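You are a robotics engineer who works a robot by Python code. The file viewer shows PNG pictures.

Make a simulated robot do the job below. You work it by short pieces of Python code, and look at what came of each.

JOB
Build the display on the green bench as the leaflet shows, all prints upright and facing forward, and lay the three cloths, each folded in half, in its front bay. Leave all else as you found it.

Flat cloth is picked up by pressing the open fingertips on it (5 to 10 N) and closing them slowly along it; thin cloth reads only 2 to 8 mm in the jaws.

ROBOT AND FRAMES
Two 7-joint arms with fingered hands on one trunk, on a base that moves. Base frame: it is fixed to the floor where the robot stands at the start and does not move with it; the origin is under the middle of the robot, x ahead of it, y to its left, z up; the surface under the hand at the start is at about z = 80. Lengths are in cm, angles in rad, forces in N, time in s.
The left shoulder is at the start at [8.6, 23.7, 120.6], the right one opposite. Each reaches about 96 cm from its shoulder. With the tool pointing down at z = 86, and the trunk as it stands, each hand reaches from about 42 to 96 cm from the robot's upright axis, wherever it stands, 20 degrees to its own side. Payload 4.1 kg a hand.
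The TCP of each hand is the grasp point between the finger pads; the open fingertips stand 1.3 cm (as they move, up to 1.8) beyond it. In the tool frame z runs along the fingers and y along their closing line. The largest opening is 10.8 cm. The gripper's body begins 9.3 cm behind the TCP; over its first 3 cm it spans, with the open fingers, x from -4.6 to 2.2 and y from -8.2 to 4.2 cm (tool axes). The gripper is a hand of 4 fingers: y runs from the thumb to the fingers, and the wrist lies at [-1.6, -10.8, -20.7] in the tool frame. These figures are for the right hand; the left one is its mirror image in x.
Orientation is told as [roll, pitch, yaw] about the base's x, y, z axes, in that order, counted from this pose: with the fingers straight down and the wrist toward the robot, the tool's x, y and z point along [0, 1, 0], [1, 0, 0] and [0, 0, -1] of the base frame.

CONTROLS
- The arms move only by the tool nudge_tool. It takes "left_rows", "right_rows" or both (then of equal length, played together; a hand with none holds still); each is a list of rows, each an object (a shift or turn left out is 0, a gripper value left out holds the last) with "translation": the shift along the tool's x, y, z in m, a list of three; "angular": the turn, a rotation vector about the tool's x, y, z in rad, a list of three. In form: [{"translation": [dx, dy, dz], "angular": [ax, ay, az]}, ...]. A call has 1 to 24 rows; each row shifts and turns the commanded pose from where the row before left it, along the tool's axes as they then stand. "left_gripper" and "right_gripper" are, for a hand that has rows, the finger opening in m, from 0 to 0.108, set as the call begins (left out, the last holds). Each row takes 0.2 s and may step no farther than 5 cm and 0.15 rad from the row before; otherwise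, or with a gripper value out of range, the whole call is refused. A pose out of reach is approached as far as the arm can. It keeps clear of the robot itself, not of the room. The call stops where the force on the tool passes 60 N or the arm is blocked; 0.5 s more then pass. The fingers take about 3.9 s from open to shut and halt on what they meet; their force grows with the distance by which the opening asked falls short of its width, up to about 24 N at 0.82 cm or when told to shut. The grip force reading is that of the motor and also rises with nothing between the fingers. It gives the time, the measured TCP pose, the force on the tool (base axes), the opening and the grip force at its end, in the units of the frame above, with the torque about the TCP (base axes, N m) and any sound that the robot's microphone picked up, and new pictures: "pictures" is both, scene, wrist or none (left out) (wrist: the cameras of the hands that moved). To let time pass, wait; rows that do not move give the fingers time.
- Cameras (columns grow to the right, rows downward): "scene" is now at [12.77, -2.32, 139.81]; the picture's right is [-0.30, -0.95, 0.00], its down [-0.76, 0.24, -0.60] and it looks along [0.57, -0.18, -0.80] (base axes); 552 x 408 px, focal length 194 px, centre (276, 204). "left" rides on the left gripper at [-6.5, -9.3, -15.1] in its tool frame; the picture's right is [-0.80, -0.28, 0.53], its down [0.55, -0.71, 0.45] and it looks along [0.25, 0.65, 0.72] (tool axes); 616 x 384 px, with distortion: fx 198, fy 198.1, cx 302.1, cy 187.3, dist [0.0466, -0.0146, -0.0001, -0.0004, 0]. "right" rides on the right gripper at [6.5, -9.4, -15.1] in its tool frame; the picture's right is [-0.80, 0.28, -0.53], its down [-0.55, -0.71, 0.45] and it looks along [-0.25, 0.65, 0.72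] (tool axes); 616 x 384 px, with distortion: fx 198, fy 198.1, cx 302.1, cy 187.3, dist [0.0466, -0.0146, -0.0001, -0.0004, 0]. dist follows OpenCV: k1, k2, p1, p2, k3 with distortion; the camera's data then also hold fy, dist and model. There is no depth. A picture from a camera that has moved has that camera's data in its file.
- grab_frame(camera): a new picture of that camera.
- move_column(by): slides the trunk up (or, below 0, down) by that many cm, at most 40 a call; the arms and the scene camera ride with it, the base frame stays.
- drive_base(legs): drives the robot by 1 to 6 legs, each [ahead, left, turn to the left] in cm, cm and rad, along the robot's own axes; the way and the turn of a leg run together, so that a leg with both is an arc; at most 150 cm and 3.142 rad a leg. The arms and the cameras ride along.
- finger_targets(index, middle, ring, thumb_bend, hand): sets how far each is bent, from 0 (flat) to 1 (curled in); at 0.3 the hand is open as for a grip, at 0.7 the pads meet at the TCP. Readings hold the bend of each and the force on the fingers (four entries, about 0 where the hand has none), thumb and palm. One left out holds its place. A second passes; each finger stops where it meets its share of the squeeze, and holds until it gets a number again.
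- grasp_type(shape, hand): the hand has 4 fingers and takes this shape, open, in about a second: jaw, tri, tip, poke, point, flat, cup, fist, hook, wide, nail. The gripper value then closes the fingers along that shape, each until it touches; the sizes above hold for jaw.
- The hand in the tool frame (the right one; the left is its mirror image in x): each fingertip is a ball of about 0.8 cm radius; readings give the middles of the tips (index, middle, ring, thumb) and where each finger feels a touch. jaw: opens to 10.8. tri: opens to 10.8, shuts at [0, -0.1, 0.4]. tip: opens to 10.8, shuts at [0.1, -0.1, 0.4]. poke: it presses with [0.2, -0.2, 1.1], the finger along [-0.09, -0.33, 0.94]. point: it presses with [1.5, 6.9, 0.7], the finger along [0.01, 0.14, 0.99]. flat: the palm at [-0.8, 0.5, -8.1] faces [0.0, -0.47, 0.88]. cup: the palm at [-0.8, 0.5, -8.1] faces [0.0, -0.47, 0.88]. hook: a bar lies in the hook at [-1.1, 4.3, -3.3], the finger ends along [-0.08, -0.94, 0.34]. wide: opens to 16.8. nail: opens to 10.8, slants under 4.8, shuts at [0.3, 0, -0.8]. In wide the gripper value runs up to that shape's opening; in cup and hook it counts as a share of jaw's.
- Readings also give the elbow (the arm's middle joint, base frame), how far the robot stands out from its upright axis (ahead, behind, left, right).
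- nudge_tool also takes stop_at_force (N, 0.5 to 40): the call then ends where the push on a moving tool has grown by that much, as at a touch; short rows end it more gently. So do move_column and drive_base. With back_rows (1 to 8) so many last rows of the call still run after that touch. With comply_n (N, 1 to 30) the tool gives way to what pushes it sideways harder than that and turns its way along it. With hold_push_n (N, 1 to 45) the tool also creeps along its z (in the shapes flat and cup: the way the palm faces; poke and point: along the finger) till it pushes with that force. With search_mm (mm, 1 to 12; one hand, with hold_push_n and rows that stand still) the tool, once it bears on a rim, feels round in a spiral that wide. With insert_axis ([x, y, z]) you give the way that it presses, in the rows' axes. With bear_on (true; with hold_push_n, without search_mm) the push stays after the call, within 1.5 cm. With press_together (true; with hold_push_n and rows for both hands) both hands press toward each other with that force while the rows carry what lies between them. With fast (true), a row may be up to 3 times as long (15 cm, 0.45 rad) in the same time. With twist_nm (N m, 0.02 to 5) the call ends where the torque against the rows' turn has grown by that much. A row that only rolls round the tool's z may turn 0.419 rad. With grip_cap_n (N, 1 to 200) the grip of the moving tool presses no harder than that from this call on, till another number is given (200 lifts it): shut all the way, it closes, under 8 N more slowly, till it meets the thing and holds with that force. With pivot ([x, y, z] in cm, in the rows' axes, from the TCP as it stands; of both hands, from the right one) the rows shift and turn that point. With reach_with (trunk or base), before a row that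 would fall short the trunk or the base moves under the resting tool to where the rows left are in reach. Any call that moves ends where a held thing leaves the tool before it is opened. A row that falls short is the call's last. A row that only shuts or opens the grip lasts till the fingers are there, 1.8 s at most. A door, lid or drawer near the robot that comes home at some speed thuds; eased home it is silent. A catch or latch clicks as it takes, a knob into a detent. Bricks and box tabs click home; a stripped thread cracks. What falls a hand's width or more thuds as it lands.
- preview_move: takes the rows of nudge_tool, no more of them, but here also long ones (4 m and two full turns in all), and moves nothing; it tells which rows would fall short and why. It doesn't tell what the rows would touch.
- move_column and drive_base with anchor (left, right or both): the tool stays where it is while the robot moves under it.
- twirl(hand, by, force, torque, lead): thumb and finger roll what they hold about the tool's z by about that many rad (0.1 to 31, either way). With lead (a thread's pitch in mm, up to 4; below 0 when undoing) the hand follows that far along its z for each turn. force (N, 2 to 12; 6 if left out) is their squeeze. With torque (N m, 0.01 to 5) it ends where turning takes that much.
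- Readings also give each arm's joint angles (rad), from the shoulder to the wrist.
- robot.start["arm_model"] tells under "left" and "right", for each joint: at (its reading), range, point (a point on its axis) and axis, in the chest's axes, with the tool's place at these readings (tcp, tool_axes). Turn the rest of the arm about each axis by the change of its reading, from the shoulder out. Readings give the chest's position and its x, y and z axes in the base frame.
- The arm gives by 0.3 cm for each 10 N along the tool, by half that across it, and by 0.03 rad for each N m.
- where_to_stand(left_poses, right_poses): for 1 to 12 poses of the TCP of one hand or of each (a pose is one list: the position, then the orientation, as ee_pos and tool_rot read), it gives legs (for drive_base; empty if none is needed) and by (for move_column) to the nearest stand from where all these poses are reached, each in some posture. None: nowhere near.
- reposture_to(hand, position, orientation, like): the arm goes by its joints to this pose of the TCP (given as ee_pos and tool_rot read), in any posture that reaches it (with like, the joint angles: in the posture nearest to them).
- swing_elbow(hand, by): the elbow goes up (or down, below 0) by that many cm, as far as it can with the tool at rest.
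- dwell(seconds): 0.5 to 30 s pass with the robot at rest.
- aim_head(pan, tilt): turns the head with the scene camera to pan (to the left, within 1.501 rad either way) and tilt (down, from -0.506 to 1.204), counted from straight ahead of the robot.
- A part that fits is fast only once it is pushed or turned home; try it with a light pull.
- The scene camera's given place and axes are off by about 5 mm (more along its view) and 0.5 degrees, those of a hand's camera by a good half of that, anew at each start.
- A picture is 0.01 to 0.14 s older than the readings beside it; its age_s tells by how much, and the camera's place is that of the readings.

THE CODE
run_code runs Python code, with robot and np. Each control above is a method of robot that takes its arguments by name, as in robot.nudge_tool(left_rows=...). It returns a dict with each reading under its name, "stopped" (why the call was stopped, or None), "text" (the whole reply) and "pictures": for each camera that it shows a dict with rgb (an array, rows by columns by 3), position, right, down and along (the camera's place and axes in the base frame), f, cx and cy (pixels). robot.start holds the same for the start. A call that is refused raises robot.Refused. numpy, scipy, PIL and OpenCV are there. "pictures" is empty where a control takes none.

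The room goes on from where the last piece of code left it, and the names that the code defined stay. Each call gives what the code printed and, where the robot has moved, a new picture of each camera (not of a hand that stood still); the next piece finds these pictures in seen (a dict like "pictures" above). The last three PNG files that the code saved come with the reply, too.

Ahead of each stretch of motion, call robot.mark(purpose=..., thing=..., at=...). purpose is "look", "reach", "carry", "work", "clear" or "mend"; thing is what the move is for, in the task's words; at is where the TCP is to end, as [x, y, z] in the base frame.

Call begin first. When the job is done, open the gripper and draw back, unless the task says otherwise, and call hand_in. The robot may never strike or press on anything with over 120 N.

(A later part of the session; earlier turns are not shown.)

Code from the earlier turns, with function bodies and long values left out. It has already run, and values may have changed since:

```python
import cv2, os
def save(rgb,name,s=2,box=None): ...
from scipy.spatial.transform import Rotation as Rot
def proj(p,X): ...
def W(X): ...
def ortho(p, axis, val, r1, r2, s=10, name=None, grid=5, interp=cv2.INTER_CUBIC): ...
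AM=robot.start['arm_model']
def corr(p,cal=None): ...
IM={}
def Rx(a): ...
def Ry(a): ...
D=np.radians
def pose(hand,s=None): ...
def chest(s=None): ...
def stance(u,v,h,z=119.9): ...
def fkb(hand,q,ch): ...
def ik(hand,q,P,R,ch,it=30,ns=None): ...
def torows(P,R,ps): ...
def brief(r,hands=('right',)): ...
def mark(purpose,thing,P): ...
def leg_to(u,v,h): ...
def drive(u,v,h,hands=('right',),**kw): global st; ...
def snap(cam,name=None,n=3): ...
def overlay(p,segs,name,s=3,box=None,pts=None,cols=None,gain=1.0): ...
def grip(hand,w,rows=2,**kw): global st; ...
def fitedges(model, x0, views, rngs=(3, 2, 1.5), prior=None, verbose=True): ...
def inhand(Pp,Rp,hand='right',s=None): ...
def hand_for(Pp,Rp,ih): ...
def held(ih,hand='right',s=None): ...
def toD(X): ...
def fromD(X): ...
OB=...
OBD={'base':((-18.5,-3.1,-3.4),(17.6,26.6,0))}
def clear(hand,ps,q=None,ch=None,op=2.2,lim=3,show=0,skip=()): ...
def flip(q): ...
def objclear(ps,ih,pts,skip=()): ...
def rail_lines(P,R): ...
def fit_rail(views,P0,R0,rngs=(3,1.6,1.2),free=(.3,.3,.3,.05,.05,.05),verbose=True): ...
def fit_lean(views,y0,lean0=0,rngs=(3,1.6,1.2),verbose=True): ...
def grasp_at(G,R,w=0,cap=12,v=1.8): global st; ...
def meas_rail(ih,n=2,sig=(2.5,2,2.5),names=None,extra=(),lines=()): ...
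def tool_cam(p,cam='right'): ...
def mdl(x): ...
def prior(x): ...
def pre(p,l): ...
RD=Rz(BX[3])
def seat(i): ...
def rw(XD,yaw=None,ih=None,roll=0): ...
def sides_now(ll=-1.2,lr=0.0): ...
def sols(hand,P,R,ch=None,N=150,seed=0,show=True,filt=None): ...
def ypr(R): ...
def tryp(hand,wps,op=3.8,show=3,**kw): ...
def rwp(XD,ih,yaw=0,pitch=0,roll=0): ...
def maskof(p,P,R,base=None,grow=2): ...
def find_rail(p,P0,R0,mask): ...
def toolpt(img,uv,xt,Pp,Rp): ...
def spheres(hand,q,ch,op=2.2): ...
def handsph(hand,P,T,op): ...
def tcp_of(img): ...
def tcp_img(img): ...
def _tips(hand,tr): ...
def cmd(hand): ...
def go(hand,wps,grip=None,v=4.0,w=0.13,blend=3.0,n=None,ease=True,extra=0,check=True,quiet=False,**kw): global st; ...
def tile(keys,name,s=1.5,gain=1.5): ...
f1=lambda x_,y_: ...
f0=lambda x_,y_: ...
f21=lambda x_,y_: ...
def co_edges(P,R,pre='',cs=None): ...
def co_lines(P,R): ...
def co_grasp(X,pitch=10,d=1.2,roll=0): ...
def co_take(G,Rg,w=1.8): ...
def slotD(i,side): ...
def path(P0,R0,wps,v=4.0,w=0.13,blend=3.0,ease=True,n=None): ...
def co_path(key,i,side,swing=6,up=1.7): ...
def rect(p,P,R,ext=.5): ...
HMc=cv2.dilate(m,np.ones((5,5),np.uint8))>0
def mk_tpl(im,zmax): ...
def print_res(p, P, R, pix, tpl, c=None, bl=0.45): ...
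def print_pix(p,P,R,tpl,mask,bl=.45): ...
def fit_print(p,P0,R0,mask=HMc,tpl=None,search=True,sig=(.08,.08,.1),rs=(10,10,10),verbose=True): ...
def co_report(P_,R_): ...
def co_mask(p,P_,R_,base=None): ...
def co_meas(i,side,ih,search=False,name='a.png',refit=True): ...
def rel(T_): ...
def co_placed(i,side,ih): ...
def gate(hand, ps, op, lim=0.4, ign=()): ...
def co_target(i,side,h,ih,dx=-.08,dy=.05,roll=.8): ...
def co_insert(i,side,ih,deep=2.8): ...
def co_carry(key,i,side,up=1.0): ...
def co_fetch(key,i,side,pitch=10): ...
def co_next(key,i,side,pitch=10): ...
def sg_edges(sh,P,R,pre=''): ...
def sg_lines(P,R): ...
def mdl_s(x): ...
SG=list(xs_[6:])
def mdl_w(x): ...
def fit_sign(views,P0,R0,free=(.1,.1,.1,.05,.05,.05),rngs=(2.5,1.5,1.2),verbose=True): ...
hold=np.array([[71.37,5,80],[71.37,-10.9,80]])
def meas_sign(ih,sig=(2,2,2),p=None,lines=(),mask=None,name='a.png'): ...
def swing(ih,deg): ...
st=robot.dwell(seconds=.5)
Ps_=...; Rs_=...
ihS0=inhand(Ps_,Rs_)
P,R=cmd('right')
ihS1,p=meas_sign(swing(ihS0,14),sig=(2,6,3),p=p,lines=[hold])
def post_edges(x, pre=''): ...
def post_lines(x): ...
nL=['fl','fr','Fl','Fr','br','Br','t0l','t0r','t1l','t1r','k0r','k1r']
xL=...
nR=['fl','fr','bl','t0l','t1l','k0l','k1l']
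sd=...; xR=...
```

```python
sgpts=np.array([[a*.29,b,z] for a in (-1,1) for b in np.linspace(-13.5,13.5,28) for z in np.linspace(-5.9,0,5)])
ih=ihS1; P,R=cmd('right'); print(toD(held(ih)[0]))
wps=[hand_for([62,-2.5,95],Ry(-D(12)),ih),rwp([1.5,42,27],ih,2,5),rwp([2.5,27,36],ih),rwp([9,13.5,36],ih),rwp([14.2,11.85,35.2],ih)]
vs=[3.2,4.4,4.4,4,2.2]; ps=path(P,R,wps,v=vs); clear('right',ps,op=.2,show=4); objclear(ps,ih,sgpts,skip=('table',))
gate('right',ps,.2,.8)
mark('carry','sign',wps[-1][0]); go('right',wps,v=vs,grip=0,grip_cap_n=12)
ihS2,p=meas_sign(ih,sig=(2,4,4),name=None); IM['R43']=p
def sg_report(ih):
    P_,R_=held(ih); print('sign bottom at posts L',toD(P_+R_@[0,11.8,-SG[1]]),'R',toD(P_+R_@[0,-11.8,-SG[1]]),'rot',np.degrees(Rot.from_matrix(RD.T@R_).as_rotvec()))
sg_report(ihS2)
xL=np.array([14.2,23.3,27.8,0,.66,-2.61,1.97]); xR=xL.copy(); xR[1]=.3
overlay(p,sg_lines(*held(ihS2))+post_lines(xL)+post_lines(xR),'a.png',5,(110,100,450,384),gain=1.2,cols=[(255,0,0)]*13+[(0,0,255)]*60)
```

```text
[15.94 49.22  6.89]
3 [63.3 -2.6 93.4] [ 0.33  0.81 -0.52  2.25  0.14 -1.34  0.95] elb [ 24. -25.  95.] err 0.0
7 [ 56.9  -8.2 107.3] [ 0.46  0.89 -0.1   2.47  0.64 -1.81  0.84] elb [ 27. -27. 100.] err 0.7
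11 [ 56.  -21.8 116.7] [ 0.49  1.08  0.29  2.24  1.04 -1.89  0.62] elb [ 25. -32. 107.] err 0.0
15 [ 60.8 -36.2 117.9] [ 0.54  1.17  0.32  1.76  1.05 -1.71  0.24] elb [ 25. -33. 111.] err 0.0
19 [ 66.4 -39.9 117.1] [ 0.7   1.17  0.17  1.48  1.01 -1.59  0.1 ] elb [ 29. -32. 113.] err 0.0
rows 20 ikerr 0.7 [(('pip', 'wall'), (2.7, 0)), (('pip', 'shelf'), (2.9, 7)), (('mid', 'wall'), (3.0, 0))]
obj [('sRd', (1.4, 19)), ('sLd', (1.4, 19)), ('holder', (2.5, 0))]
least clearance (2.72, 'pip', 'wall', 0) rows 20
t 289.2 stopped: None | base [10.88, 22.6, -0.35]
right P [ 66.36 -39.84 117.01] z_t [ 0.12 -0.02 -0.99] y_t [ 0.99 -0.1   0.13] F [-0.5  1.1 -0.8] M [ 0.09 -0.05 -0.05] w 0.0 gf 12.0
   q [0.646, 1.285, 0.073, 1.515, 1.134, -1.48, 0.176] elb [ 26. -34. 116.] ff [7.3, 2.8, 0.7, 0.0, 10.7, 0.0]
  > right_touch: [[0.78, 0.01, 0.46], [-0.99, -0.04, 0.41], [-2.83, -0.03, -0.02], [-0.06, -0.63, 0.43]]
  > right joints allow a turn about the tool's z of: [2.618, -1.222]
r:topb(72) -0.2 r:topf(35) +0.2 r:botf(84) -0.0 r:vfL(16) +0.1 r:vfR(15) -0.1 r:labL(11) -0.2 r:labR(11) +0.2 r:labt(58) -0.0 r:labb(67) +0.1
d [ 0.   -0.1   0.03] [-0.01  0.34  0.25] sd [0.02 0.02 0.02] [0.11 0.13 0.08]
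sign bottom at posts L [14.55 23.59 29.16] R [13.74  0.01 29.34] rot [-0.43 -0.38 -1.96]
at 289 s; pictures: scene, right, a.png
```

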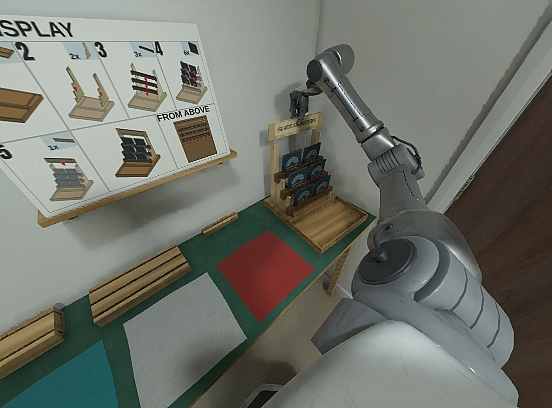

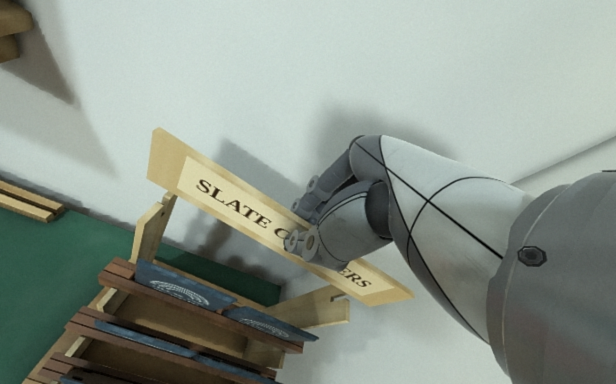

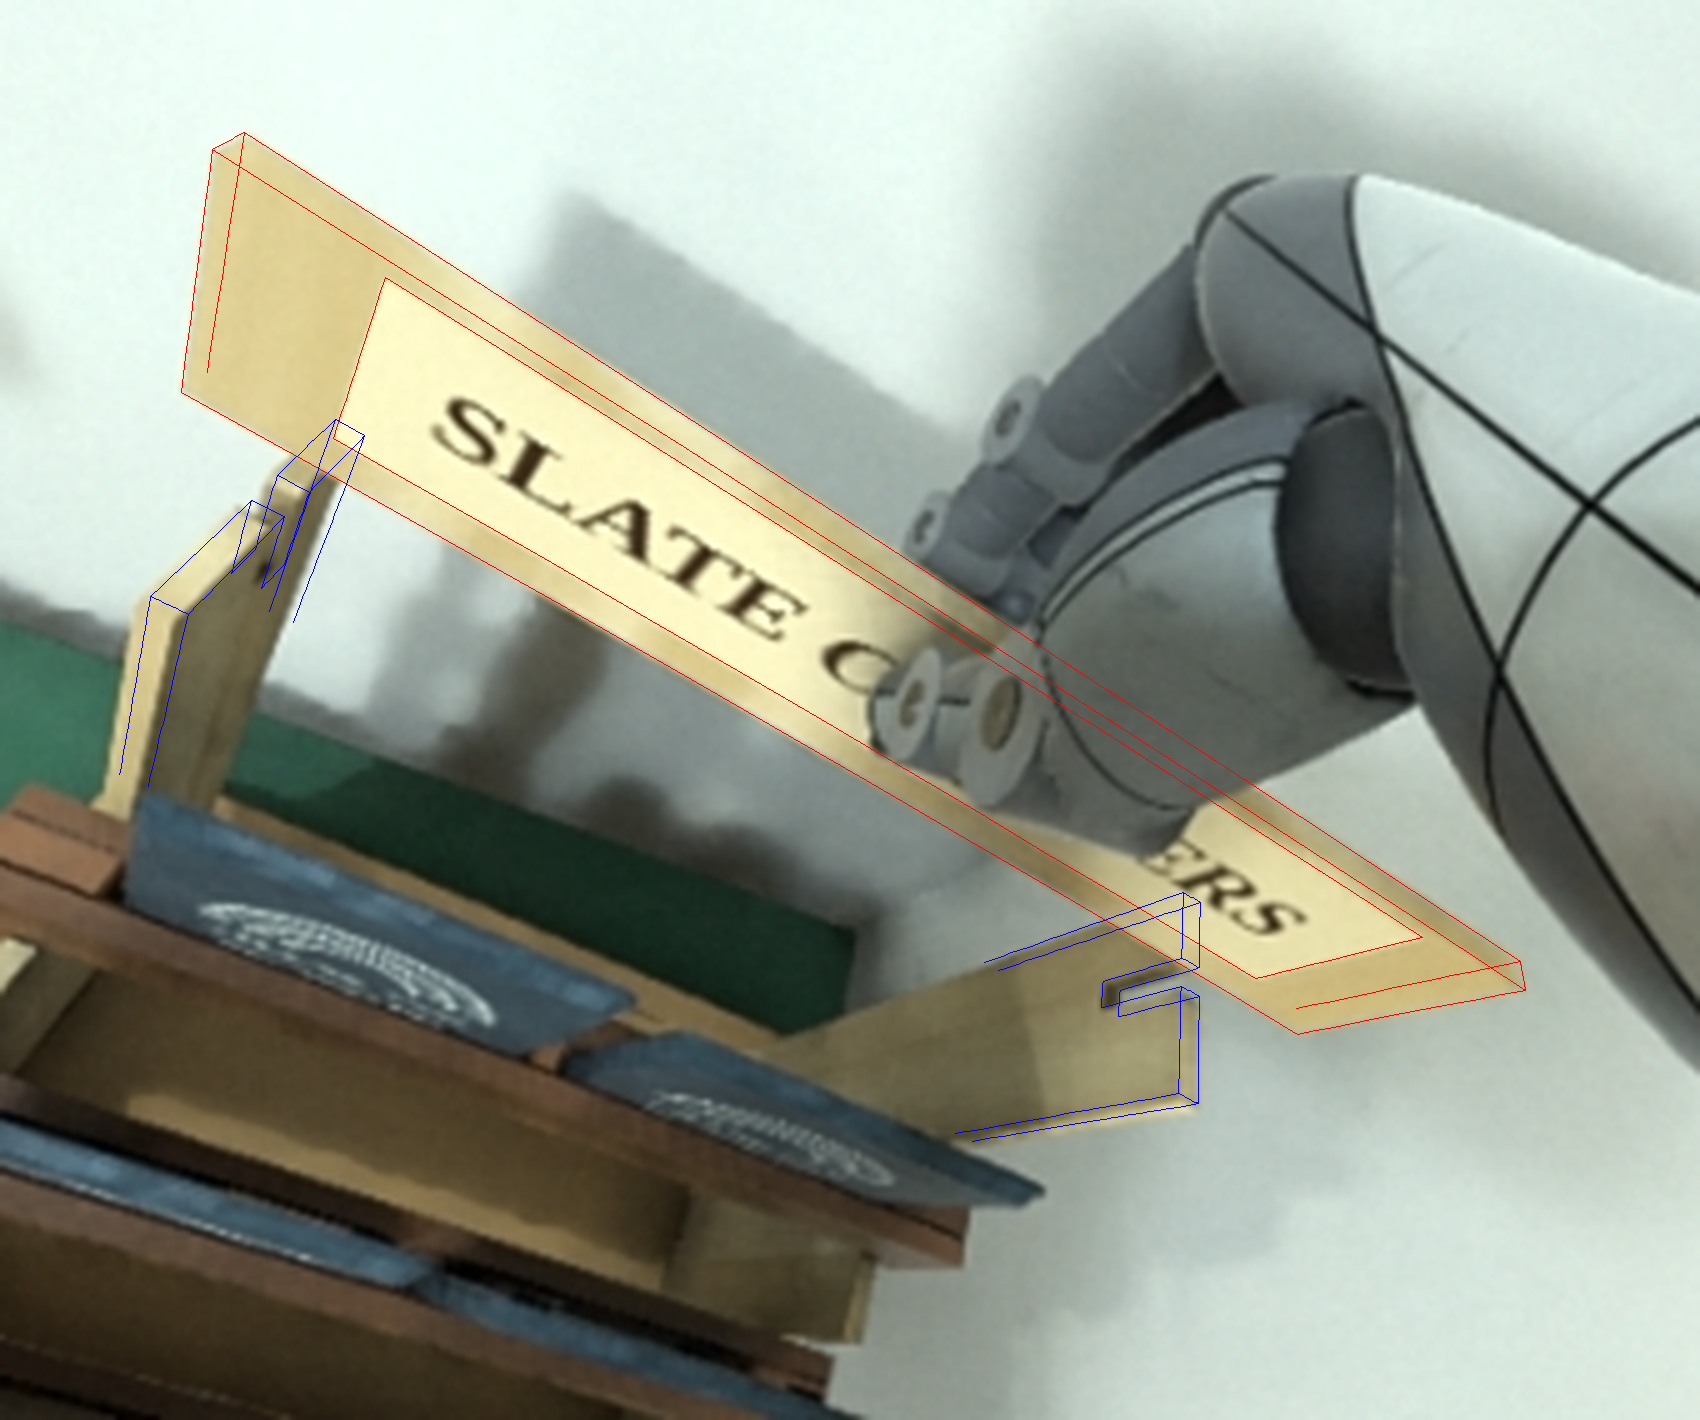

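```python
def sg_mask(p,ih):
    P_,R_=held(ih); m=cv2.fillConvexPoly(np.zeros((384,616),np.uint8),cv2.convexHull(np.round(proj(corr(p),W(P_+sgpts@R_.T))).astype(np.int32)),1)
    return (cv2.dilate(m,np.ones((5,5),np.uint8))>0)|HMc
mk=sg_mask(p,ihS2)
pri=lambda x:np.r_[x[3]/.01,(x[4:]-[.68,-2.64,1.97])/.03,(x[2]-27.85)/.03]
xL,sd=fitedges(post_edges,[14.1,23.6,27.85,0,.68,-2.64,1.97],[(p,['fl','fr','Fl','Fr','br','Br','t0l','t0r','t1l','t1r','k0r','k1r','e0','e2'],mk,.3)],(2.5,1.5,1.2),prior=pri); print(xL.round(2))
xR,sd=fitedges(post_edges,[14.2,.1,27.85,0,.68,-2.64,1.97],[(p,['fl','fr','Fl','Fr','bl','Bl','t0l','t0r','k0l','k1l','e0'],mk,.3)],(2.5,1.5,1.2),prior=pri); print(xR.round(2))
overlay(p,post_lines(xL)+sg_lines(*held(ihS2)),'a.png',14,(125,170,195,260),gain=1.1); overlay(p,post_lines(xR)+sg_lines(*held(ihS2)),'b.png',14,(300,268,380,335),gain=1.1)
```

```text
r:fl(5) -0.1 r:fr(5) +0.1 r:Fl(6) -0.1 r:Fr(6) +0.1 r:br(2) -0.1 r:Br(7) +0.0 r:t0l(9) +0.1 r:t0r(9) -0.0 r:t1l(1) +0.2 r:t1r(1) -0.1 r:k0r(4) -0.1 r:k1r(4) +0.2 r:e2(2) +0.1
[13.95 23.37 27.85  0.    0.69 -2.6   1.96]
r:fl(6) +0.0 r:fr(5) -0.0 r:Fl(7) +0.1 r:Fr(2) -0.4 r:Bl(6) -0.1 r:t0l(5) -0.1 r:t0r(7) +0.0 r:k0l(4) -0.0 r:k1l(3) -0.0 r:e0(2) -0.1
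[14.09  0.36 27.85 -0.    0.67 -2.67  1.98]
at 289 s; pictures: a.png, b.png
```

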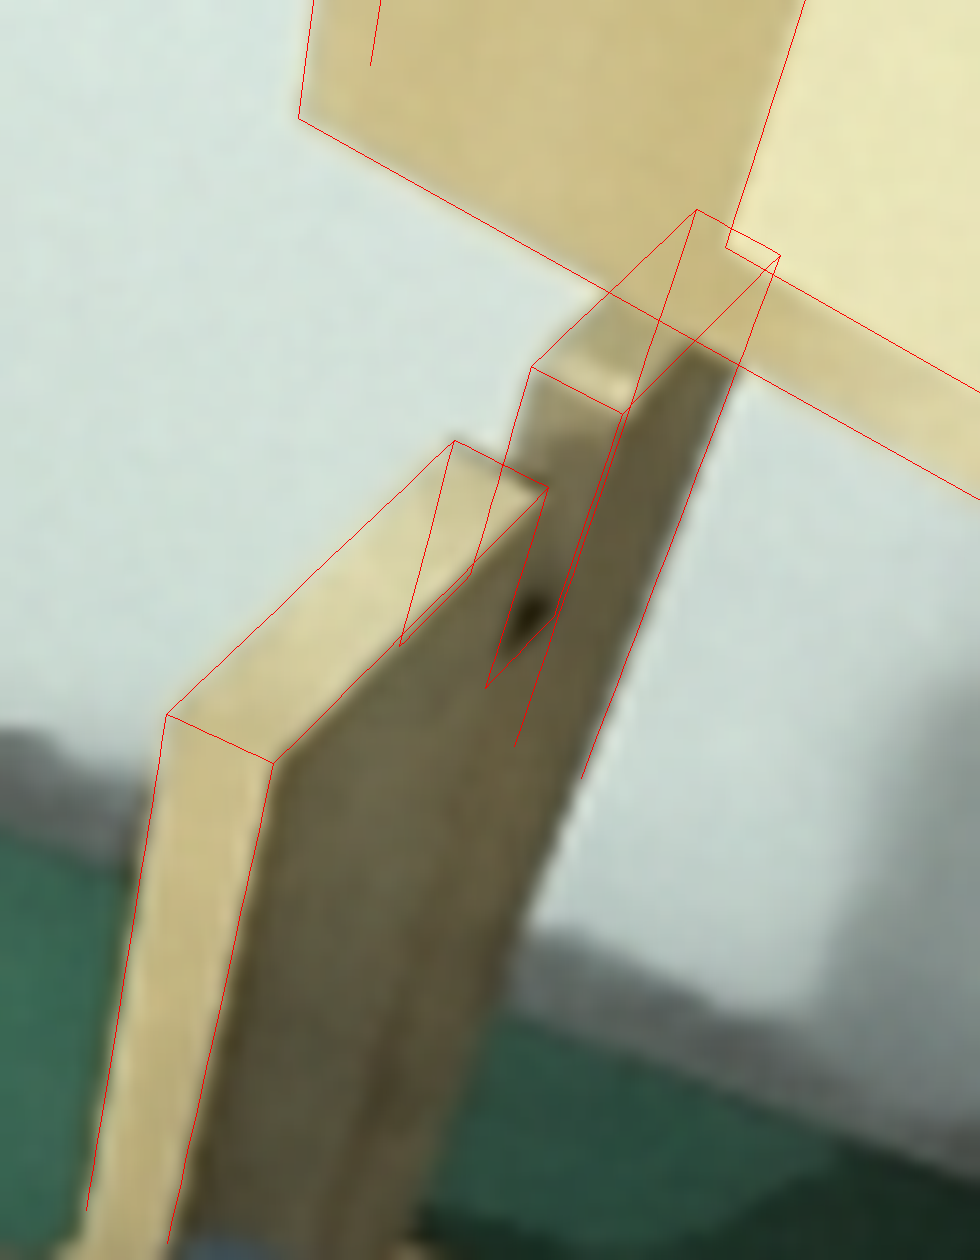

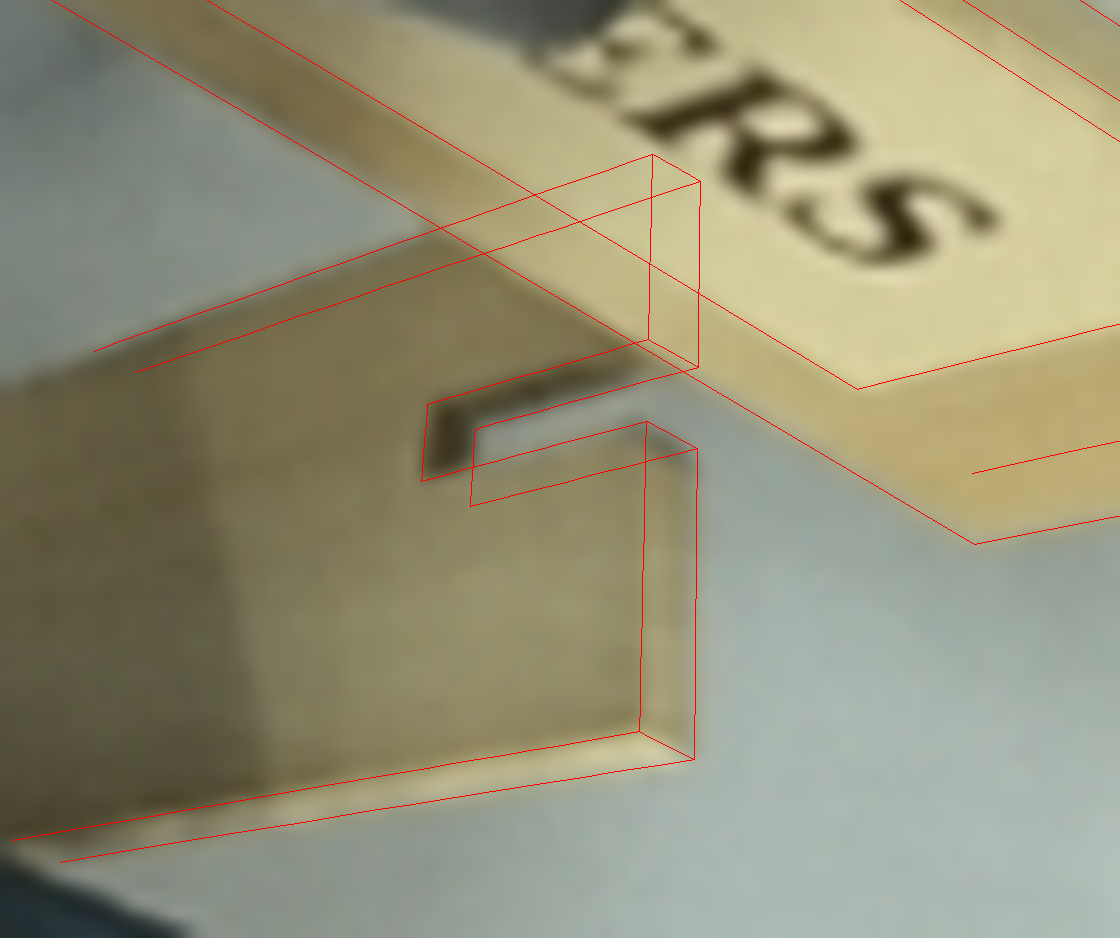

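```python
def sg_target(h,ih): return rwp([14.02,11.85,27.85+SG[1]+h],ih,yaw=.35,roll=.1)
wps=rel([sg_target(.7,ihS2),sg_target(.25,ihS2),sg_target(-3.45,ihS2)])
mark('carry','sign',wps[-1][0]+[0,0,.45])
go('right',wps,v=[.25,.2,.45],blend=.1,stop_at_force=5)
ihS3,p=meas_sign(ihS2,sig=(1,2,1),lines=post_lines(xL)[:12]+post_lines(xR)[:12]); IM['R44']=p; sg_report(ihS3)
```

```text
t 293.1 stopped: stopped in row 16 (right hand): the force on the tool changed by as much as was asked; the commanded pose now lies on the row's line, as far along as the tool got | base [10.88, 22.6, -0.35]
right P [ 66.31 -39.8  112.67] z_t [ 0.12 -0.01 -0.99] y_t [ 0.99 -0.06  0.12] F [-0.3  0.5  2. ] M [ 0.16  0.03 -0.11] w 0.07 gf 11.5
   q [0.555, 1.248, 0.101, 1.531, 1.138, -1.426, 0.134] elb [ 25. -34. 113.] ff [7.7, 2.8, 1.1, 0.1, 11.8, 0.0]
  > right_touch: [[0.78, -0.01, 0.29], [-1.05, 0.04, 0.4], [-2.77, 0.03, -0.04], [-0.01, -0.6, 0.4]]
  > right joints allow a turn about the tool's z of: [2.618, -1.222]
  > stopped in row 16 (right hand): the force on the tool changed by as much as was asked; the commanded pose now lies on the row's line, as far along as the tool got
r:topb(72) -0.2 r:topf(57) +0.2 r:botf(75) -0.0 r:vfL(16) +0.1 r:vfR(12) -0.2 r:labL(10) -0.2 r:labR(9) +0.3 r:labt(59) -0.0 r:labb(65) +0.1
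d [0.01 0.05 0.03] [-0.17  0.4  -0.16] sd [0.02 0.02 0.02] [0.12 0.13 0.09]
sign bottom at posts L [14.07 23.65 24.97] R [14.09  0.05 25.07] rot [-0.24 -0.25  0.06]
at 293 s; pictures: scene, right, a.png
```

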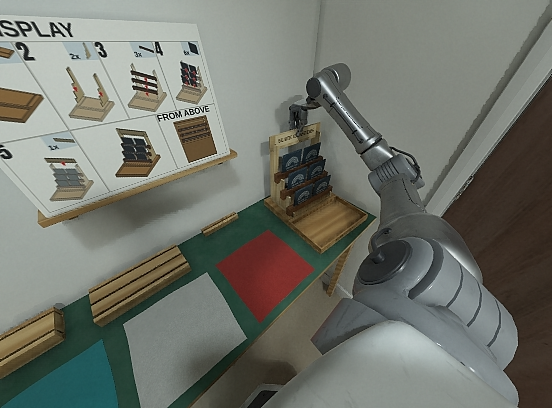

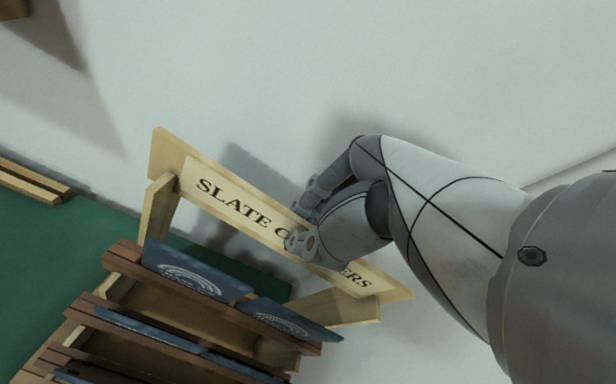

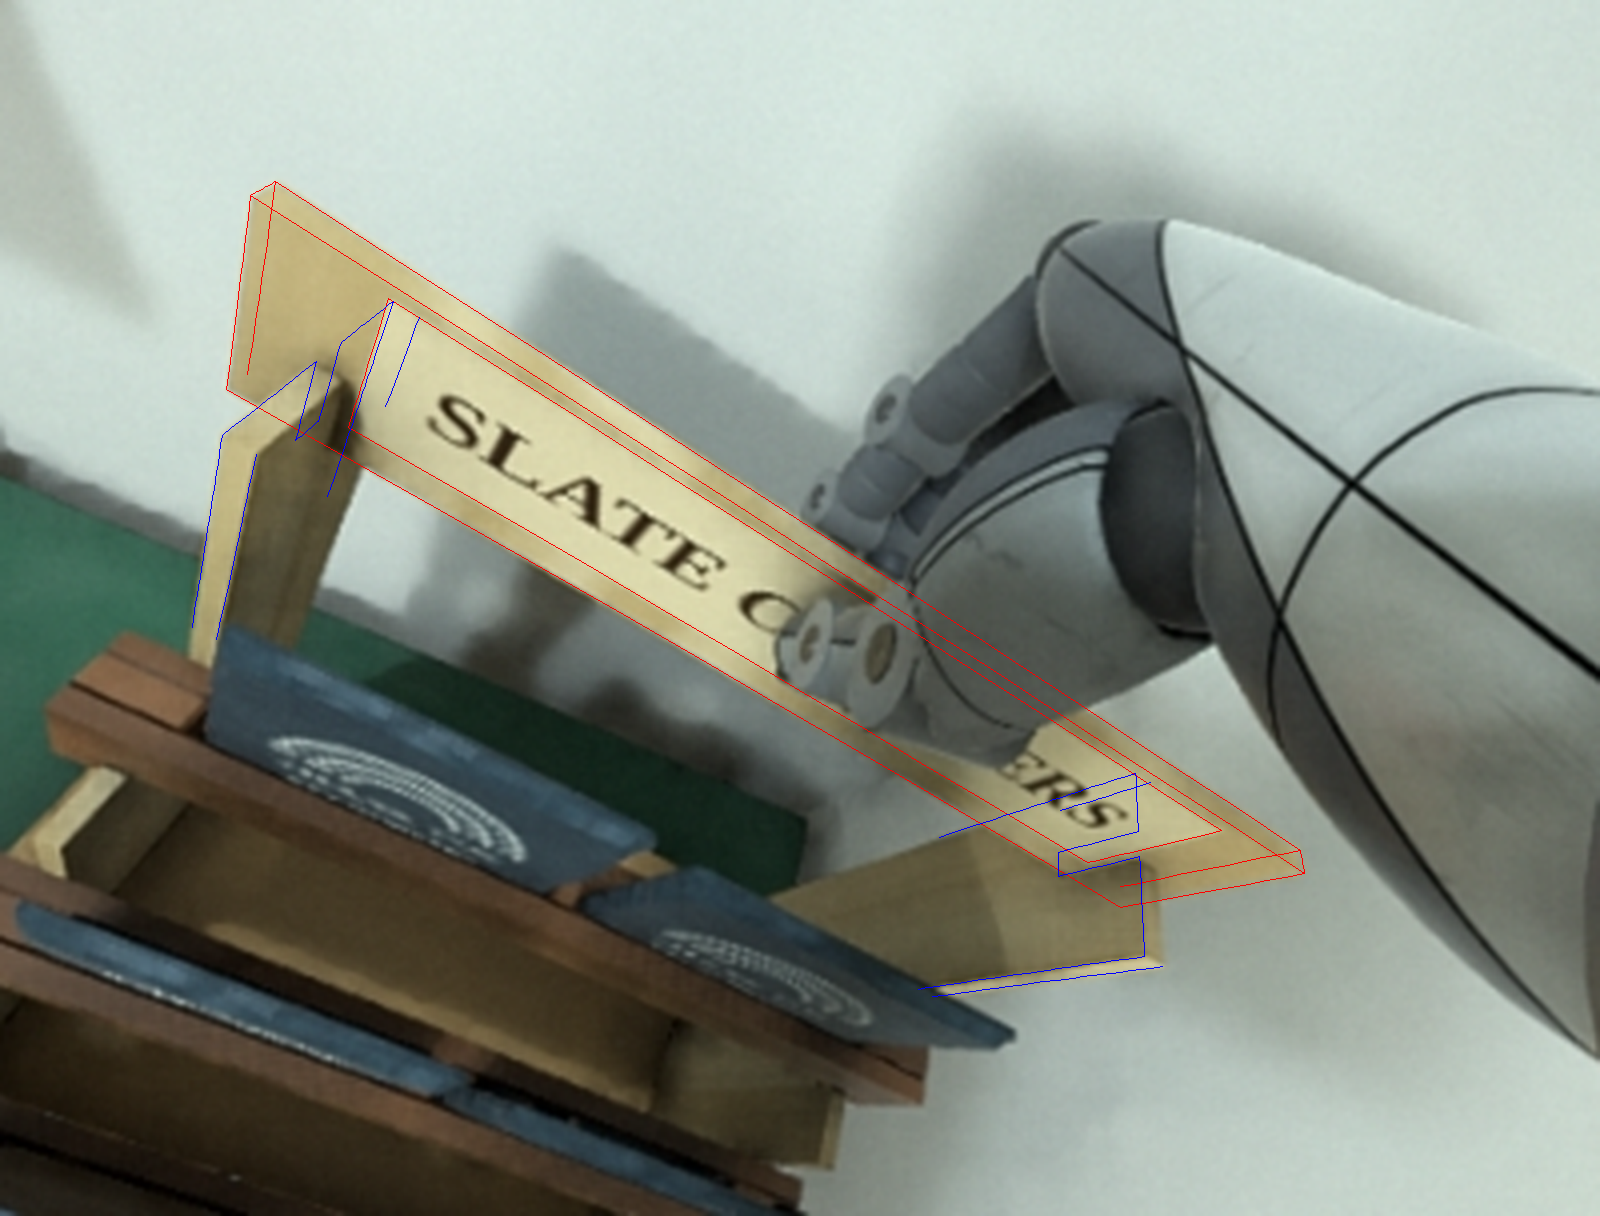

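```python
OBD['sign']=((13.7,-1.7,24.9),(14.4,25.4,31))
def bay_lines(zf,x0=-17.83,x1=-1.51,y0=-2.3,y1=25.85):
    sq=lambda z:fromD(np.array([[x0,y0,z],[x1,y0,z],[x1,y1,z],[x0,y1,z],[x0,y0,z]])); a,b=sq(0),sq(zf)
    return [np.array([s_[i],s_[i+1]]) for s_ in (a,b) for i in range(4)]+[np.array([a[i],b[i]]) for i in range(4)]
overlay(IM['R19'],bay_lines(-2.2),'a.png',3.5,(0,130,440,384),gain=1.2)
s=snap('scene','S12'); overlay(s,bay_lines(-2.2),'b.png',10,(280,180,380,260),gain=1.4)
ortho(corr(s),'z',80.15,(25,62),(-22,72),s=16,name='c.png')
```

```text
at 293 s; pictures: a.png, b.png, c.png
```

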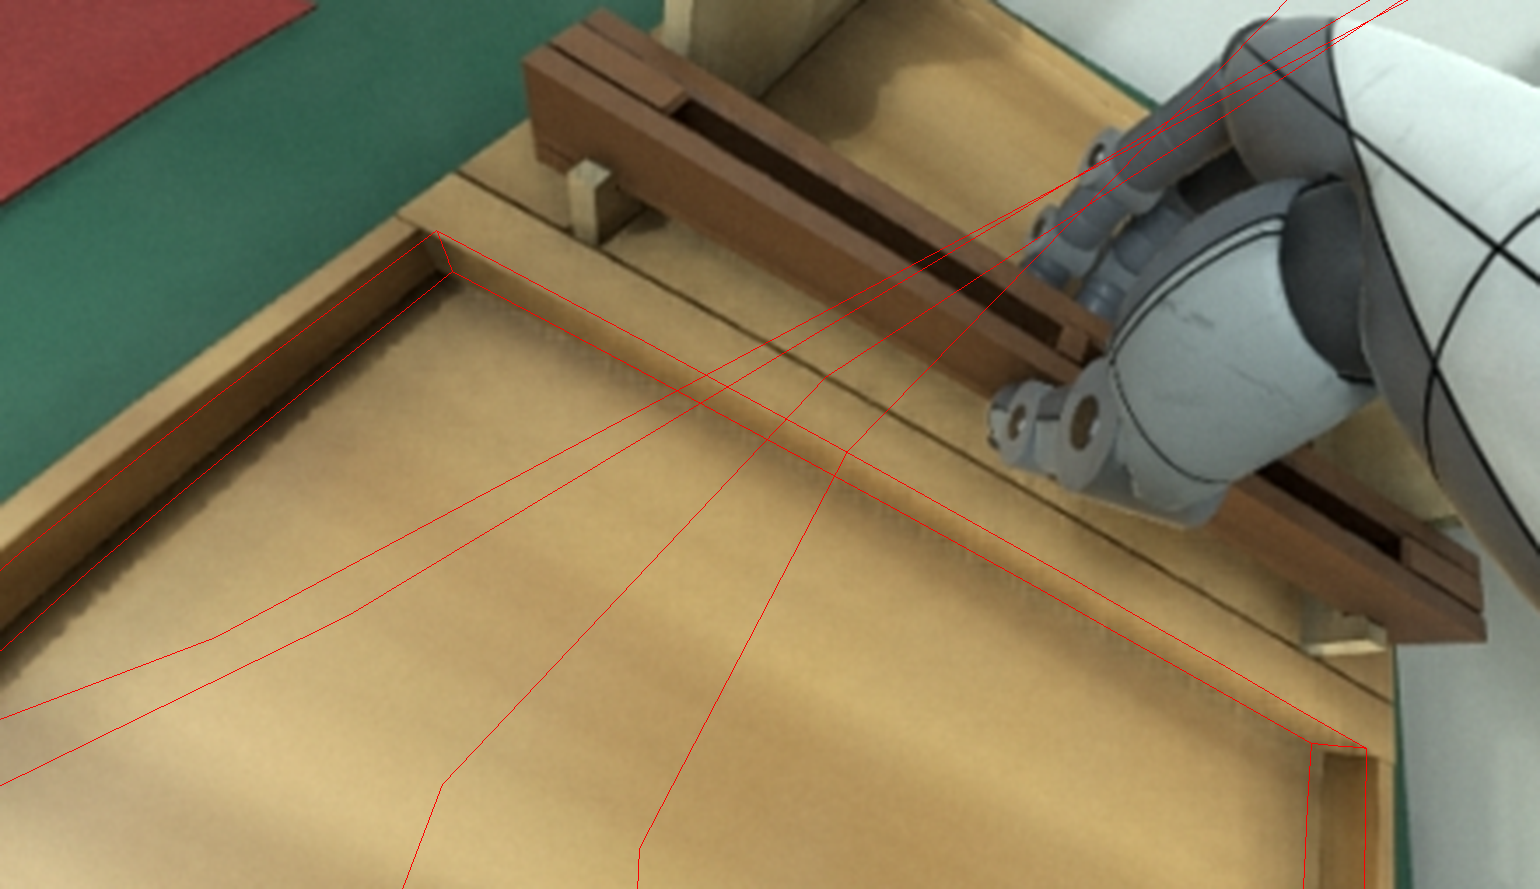

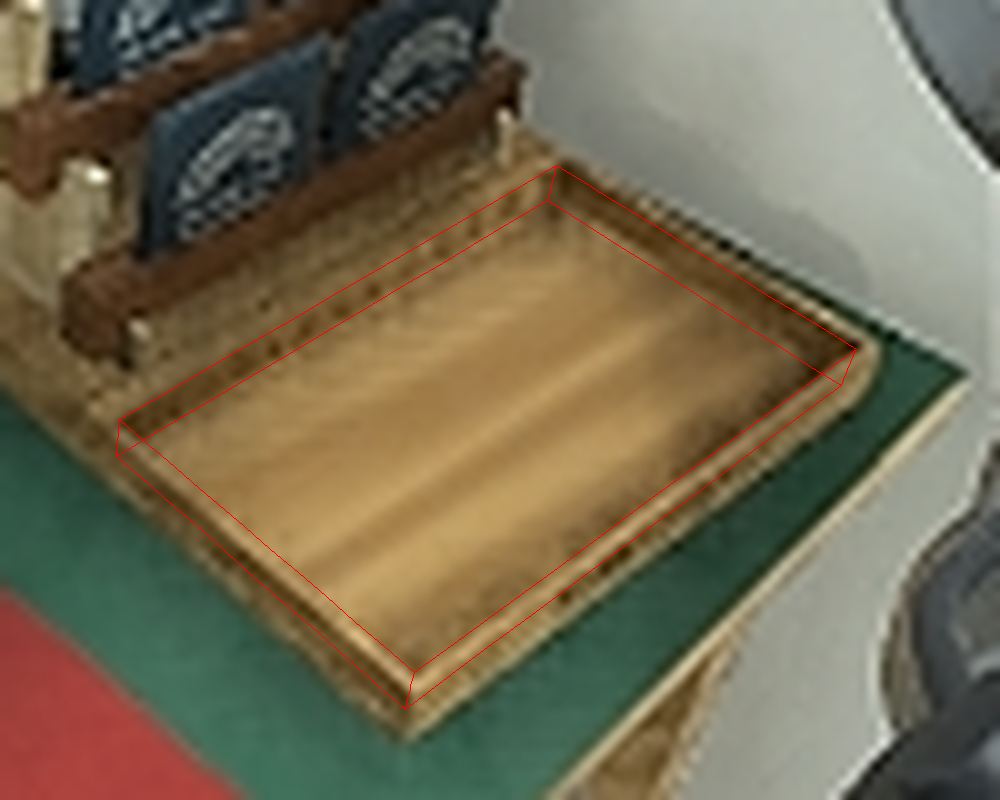

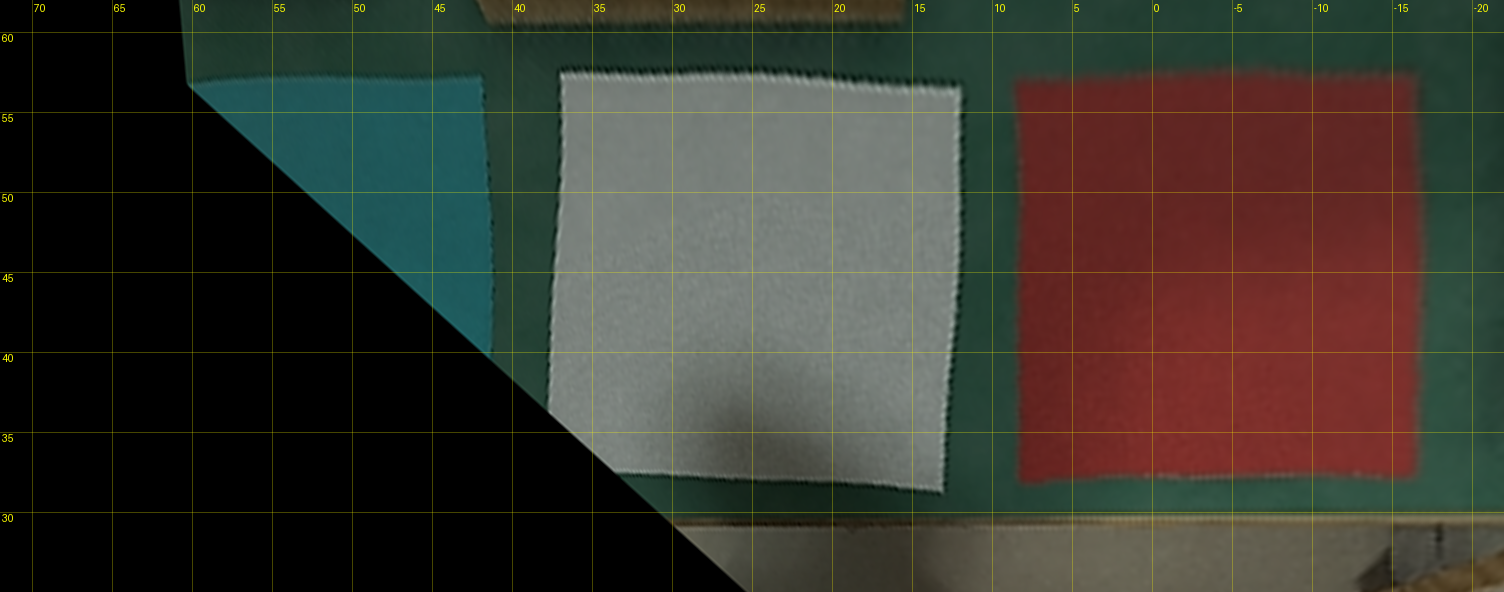

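```python
import time, inspect
print(pose('right'),pose('left'))
print(list(OB.keys()),list(OBD.keys()))
print(st.keys())
```

```text
(array([ 66.31, -39.8 , 112.67]), array([[ 0.06,  0.99,  0.12],
       [ 1.  , -0.06, -0.01],
       [ 0.  ,  0.12, -0.99]])) (array([ 46.  ,  74.74, 102.07]), array([[-0.,  1.,  0.],
       [ 1.,  0.,  0.],
       [ 0.,  0., -1.]]))
['table', 'wall', 'rwall', 'shelf', 'leaflet', 'leaflet2', 'brk1', 'brk2', 'siderack', 'crack', 'holder'] ['base', 'sRa', 'sRb', 'sRc', 'sRd', 'sLa', 'sLb', 'sLc', 'sLd', 'rail1', 'rail2', 'rail3', 'c0R', 'c0L', 'c1R', 'c1L', 'c2R', 'c2L', 'sign']
dict_keys(['stopped', 'text', 'time', 'left_ee_pos', 'left_tool_rot', 'left_wrist_force', 'left_moment', 'left_width', 'left_grip_force', 'left_shape', 'left_bend', 'left_finger forces', 'left_fingertips', 'left_joint angles', 'left_elbow', 'right_ee_pos', 'right_tool_rot', 'right_wrist_force', 'right_moment', 'right_width', 'right_grip_force', 'right_shape', 'right_bend', 'right_finger forces', 'right_fingertips', 'right_touch', 'right_joint angles', 'right_elbow', "right joints allow a turn about the tool's z of", 'trunk travel left (down, up)', 'robot x, y, heading', 'stands out', 'chest position', 'chest axes', 'head pan, tilt', 'stopped in row 16 (right hand)', 'pictures'])
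at 293 s; pictures: none, as the robot has not moved
```

```python
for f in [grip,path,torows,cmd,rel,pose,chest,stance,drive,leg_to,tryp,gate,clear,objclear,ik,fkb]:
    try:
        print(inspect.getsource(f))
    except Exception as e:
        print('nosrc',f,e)
print(AM['right']['range'],AM['left']['range'])
print(st['text'])
p=snap('scene','S13'); save(p['rgb'],'s13.png',2)
```

```text
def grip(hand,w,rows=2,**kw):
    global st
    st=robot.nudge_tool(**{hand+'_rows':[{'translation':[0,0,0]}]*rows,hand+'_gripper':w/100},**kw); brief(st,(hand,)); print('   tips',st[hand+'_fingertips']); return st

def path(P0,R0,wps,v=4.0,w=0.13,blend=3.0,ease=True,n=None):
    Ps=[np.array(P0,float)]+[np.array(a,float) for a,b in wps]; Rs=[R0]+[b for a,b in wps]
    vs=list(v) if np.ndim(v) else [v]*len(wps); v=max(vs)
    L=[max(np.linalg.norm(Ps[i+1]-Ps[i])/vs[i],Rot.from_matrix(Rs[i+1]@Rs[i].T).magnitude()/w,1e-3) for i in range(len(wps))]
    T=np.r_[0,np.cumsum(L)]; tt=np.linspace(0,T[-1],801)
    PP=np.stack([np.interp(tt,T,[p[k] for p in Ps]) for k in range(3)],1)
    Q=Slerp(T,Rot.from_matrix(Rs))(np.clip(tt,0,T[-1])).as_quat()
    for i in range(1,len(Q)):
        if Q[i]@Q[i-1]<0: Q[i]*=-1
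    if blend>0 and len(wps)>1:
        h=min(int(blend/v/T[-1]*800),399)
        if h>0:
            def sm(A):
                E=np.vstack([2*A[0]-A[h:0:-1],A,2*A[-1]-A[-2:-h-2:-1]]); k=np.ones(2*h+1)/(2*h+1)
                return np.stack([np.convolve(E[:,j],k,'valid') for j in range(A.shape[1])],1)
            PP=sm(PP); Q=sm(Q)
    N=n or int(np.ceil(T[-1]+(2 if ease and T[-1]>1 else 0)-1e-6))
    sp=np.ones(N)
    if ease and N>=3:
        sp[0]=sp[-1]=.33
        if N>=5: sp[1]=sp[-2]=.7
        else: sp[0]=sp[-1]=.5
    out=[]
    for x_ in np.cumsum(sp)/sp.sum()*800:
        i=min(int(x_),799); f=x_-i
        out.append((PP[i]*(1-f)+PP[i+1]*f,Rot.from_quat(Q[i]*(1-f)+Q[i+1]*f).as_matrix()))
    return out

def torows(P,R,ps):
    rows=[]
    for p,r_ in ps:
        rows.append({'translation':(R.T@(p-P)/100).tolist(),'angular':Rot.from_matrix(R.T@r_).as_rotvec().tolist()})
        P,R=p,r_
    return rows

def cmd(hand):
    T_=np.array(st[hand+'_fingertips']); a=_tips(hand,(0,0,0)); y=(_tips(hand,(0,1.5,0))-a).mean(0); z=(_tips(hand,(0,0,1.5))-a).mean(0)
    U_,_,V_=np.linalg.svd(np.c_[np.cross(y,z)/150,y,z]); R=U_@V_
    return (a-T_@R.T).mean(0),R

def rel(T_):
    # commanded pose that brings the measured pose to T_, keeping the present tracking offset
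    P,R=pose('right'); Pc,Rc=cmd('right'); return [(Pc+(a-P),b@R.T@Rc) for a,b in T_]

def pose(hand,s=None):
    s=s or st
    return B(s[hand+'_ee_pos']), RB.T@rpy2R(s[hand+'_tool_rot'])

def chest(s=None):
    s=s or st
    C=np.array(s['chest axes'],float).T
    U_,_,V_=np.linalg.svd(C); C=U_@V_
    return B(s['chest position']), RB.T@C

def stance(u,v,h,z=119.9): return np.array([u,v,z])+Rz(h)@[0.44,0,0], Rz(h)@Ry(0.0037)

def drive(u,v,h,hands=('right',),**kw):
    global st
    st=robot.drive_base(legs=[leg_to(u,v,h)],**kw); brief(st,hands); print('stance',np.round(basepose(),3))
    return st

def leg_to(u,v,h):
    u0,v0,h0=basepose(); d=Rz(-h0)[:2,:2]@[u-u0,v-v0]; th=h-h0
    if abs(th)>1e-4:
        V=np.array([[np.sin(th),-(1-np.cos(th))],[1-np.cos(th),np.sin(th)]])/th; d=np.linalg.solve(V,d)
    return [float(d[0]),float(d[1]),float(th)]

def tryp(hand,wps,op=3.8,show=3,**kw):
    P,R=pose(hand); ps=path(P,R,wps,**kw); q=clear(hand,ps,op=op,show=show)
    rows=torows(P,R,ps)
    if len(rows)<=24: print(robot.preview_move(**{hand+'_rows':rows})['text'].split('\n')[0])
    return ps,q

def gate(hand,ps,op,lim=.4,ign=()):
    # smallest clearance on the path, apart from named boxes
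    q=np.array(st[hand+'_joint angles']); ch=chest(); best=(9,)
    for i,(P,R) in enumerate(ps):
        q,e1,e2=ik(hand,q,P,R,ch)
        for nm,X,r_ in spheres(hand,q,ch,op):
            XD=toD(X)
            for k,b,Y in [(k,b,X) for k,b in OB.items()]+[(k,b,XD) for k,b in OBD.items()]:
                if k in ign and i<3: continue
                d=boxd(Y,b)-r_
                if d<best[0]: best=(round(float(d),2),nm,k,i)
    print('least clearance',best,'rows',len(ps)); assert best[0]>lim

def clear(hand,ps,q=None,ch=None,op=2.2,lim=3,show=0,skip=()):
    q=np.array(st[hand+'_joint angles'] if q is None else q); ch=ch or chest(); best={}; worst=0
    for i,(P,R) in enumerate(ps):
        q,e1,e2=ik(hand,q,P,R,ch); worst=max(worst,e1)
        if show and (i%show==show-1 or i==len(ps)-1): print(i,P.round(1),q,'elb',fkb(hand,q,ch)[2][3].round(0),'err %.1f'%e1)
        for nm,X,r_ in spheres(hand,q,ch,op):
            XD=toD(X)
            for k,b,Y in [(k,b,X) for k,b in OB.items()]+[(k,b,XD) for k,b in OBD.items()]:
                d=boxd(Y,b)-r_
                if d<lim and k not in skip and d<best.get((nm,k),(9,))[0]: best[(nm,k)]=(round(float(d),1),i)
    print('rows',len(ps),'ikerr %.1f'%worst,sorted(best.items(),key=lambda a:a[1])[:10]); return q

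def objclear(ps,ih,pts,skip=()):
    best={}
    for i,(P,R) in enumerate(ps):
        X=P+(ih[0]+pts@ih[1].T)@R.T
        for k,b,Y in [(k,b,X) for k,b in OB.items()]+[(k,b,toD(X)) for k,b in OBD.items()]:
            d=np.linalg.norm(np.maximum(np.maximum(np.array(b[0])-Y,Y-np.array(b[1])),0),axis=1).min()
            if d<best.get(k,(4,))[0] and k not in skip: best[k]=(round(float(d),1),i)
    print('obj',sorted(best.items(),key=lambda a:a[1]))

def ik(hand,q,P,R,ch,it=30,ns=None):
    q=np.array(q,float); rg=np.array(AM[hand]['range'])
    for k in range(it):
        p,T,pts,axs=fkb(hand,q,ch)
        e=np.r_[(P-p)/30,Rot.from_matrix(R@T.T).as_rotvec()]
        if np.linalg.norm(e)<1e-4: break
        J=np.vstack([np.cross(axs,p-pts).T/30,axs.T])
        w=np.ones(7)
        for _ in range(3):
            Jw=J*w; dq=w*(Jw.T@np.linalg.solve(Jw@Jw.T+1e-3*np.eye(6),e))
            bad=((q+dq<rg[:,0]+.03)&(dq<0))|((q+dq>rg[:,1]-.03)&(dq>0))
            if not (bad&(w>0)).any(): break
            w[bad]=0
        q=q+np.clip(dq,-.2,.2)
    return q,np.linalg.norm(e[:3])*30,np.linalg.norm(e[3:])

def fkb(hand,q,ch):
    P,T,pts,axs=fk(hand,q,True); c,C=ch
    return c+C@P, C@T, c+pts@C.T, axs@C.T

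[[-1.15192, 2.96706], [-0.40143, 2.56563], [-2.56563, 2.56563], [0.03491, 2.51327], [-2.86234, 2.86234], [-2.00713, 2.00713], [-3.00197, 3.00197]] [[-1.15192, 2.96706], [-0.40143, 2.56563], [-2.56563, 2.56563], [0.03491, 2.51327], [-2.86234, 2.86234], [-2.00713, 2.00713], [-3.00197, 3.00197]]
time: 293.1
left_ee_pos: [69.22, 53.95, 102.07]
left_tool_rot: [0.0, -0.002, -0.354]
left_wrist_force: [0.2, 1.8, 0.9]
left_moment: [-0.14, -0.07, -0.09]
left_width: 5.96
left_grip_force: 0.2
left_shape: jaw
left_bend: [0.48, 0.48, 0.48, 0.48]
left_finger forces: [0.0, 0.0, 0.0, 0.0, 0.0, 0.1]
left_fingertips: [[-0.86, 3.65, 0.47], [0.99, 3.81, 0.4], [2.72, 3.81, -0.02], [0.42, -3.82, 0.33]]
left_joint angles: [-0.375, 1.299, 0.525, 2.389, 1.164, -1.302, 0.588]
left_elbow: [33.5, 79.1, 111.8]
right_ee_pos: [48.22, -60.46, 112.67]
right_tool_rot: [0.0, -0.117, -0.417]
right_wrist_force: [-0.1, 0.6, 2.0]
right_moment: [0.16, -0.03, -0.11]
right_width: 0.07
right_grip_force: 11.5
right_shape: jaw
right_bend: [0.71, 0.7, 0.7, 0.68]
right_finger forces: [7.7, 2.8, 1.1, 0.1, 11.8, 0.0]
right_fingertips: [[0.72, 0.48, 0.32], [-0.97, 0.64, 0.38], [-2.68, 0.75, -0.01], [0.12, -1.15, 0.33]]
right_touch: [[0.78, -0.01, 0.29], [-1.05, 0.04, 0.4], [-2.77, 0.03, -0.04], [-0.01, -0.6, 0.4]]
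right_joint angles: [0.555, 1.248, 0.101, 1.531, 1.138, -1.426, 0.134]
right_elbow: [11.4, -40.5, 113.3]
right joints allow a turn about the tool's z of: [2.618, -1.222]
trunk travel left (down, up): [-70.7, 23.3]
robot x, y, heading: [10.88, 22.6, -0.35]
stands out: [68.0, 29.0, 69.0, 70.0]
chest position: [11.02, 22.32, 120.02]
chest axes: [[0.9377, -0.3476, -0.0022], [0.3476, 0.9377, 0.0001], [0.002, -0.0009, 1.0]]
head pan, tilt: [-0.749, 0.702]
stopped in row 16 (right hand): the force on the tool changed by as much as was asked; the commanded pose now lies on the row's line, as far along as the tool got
at 293 s; pictures: s13.png
```

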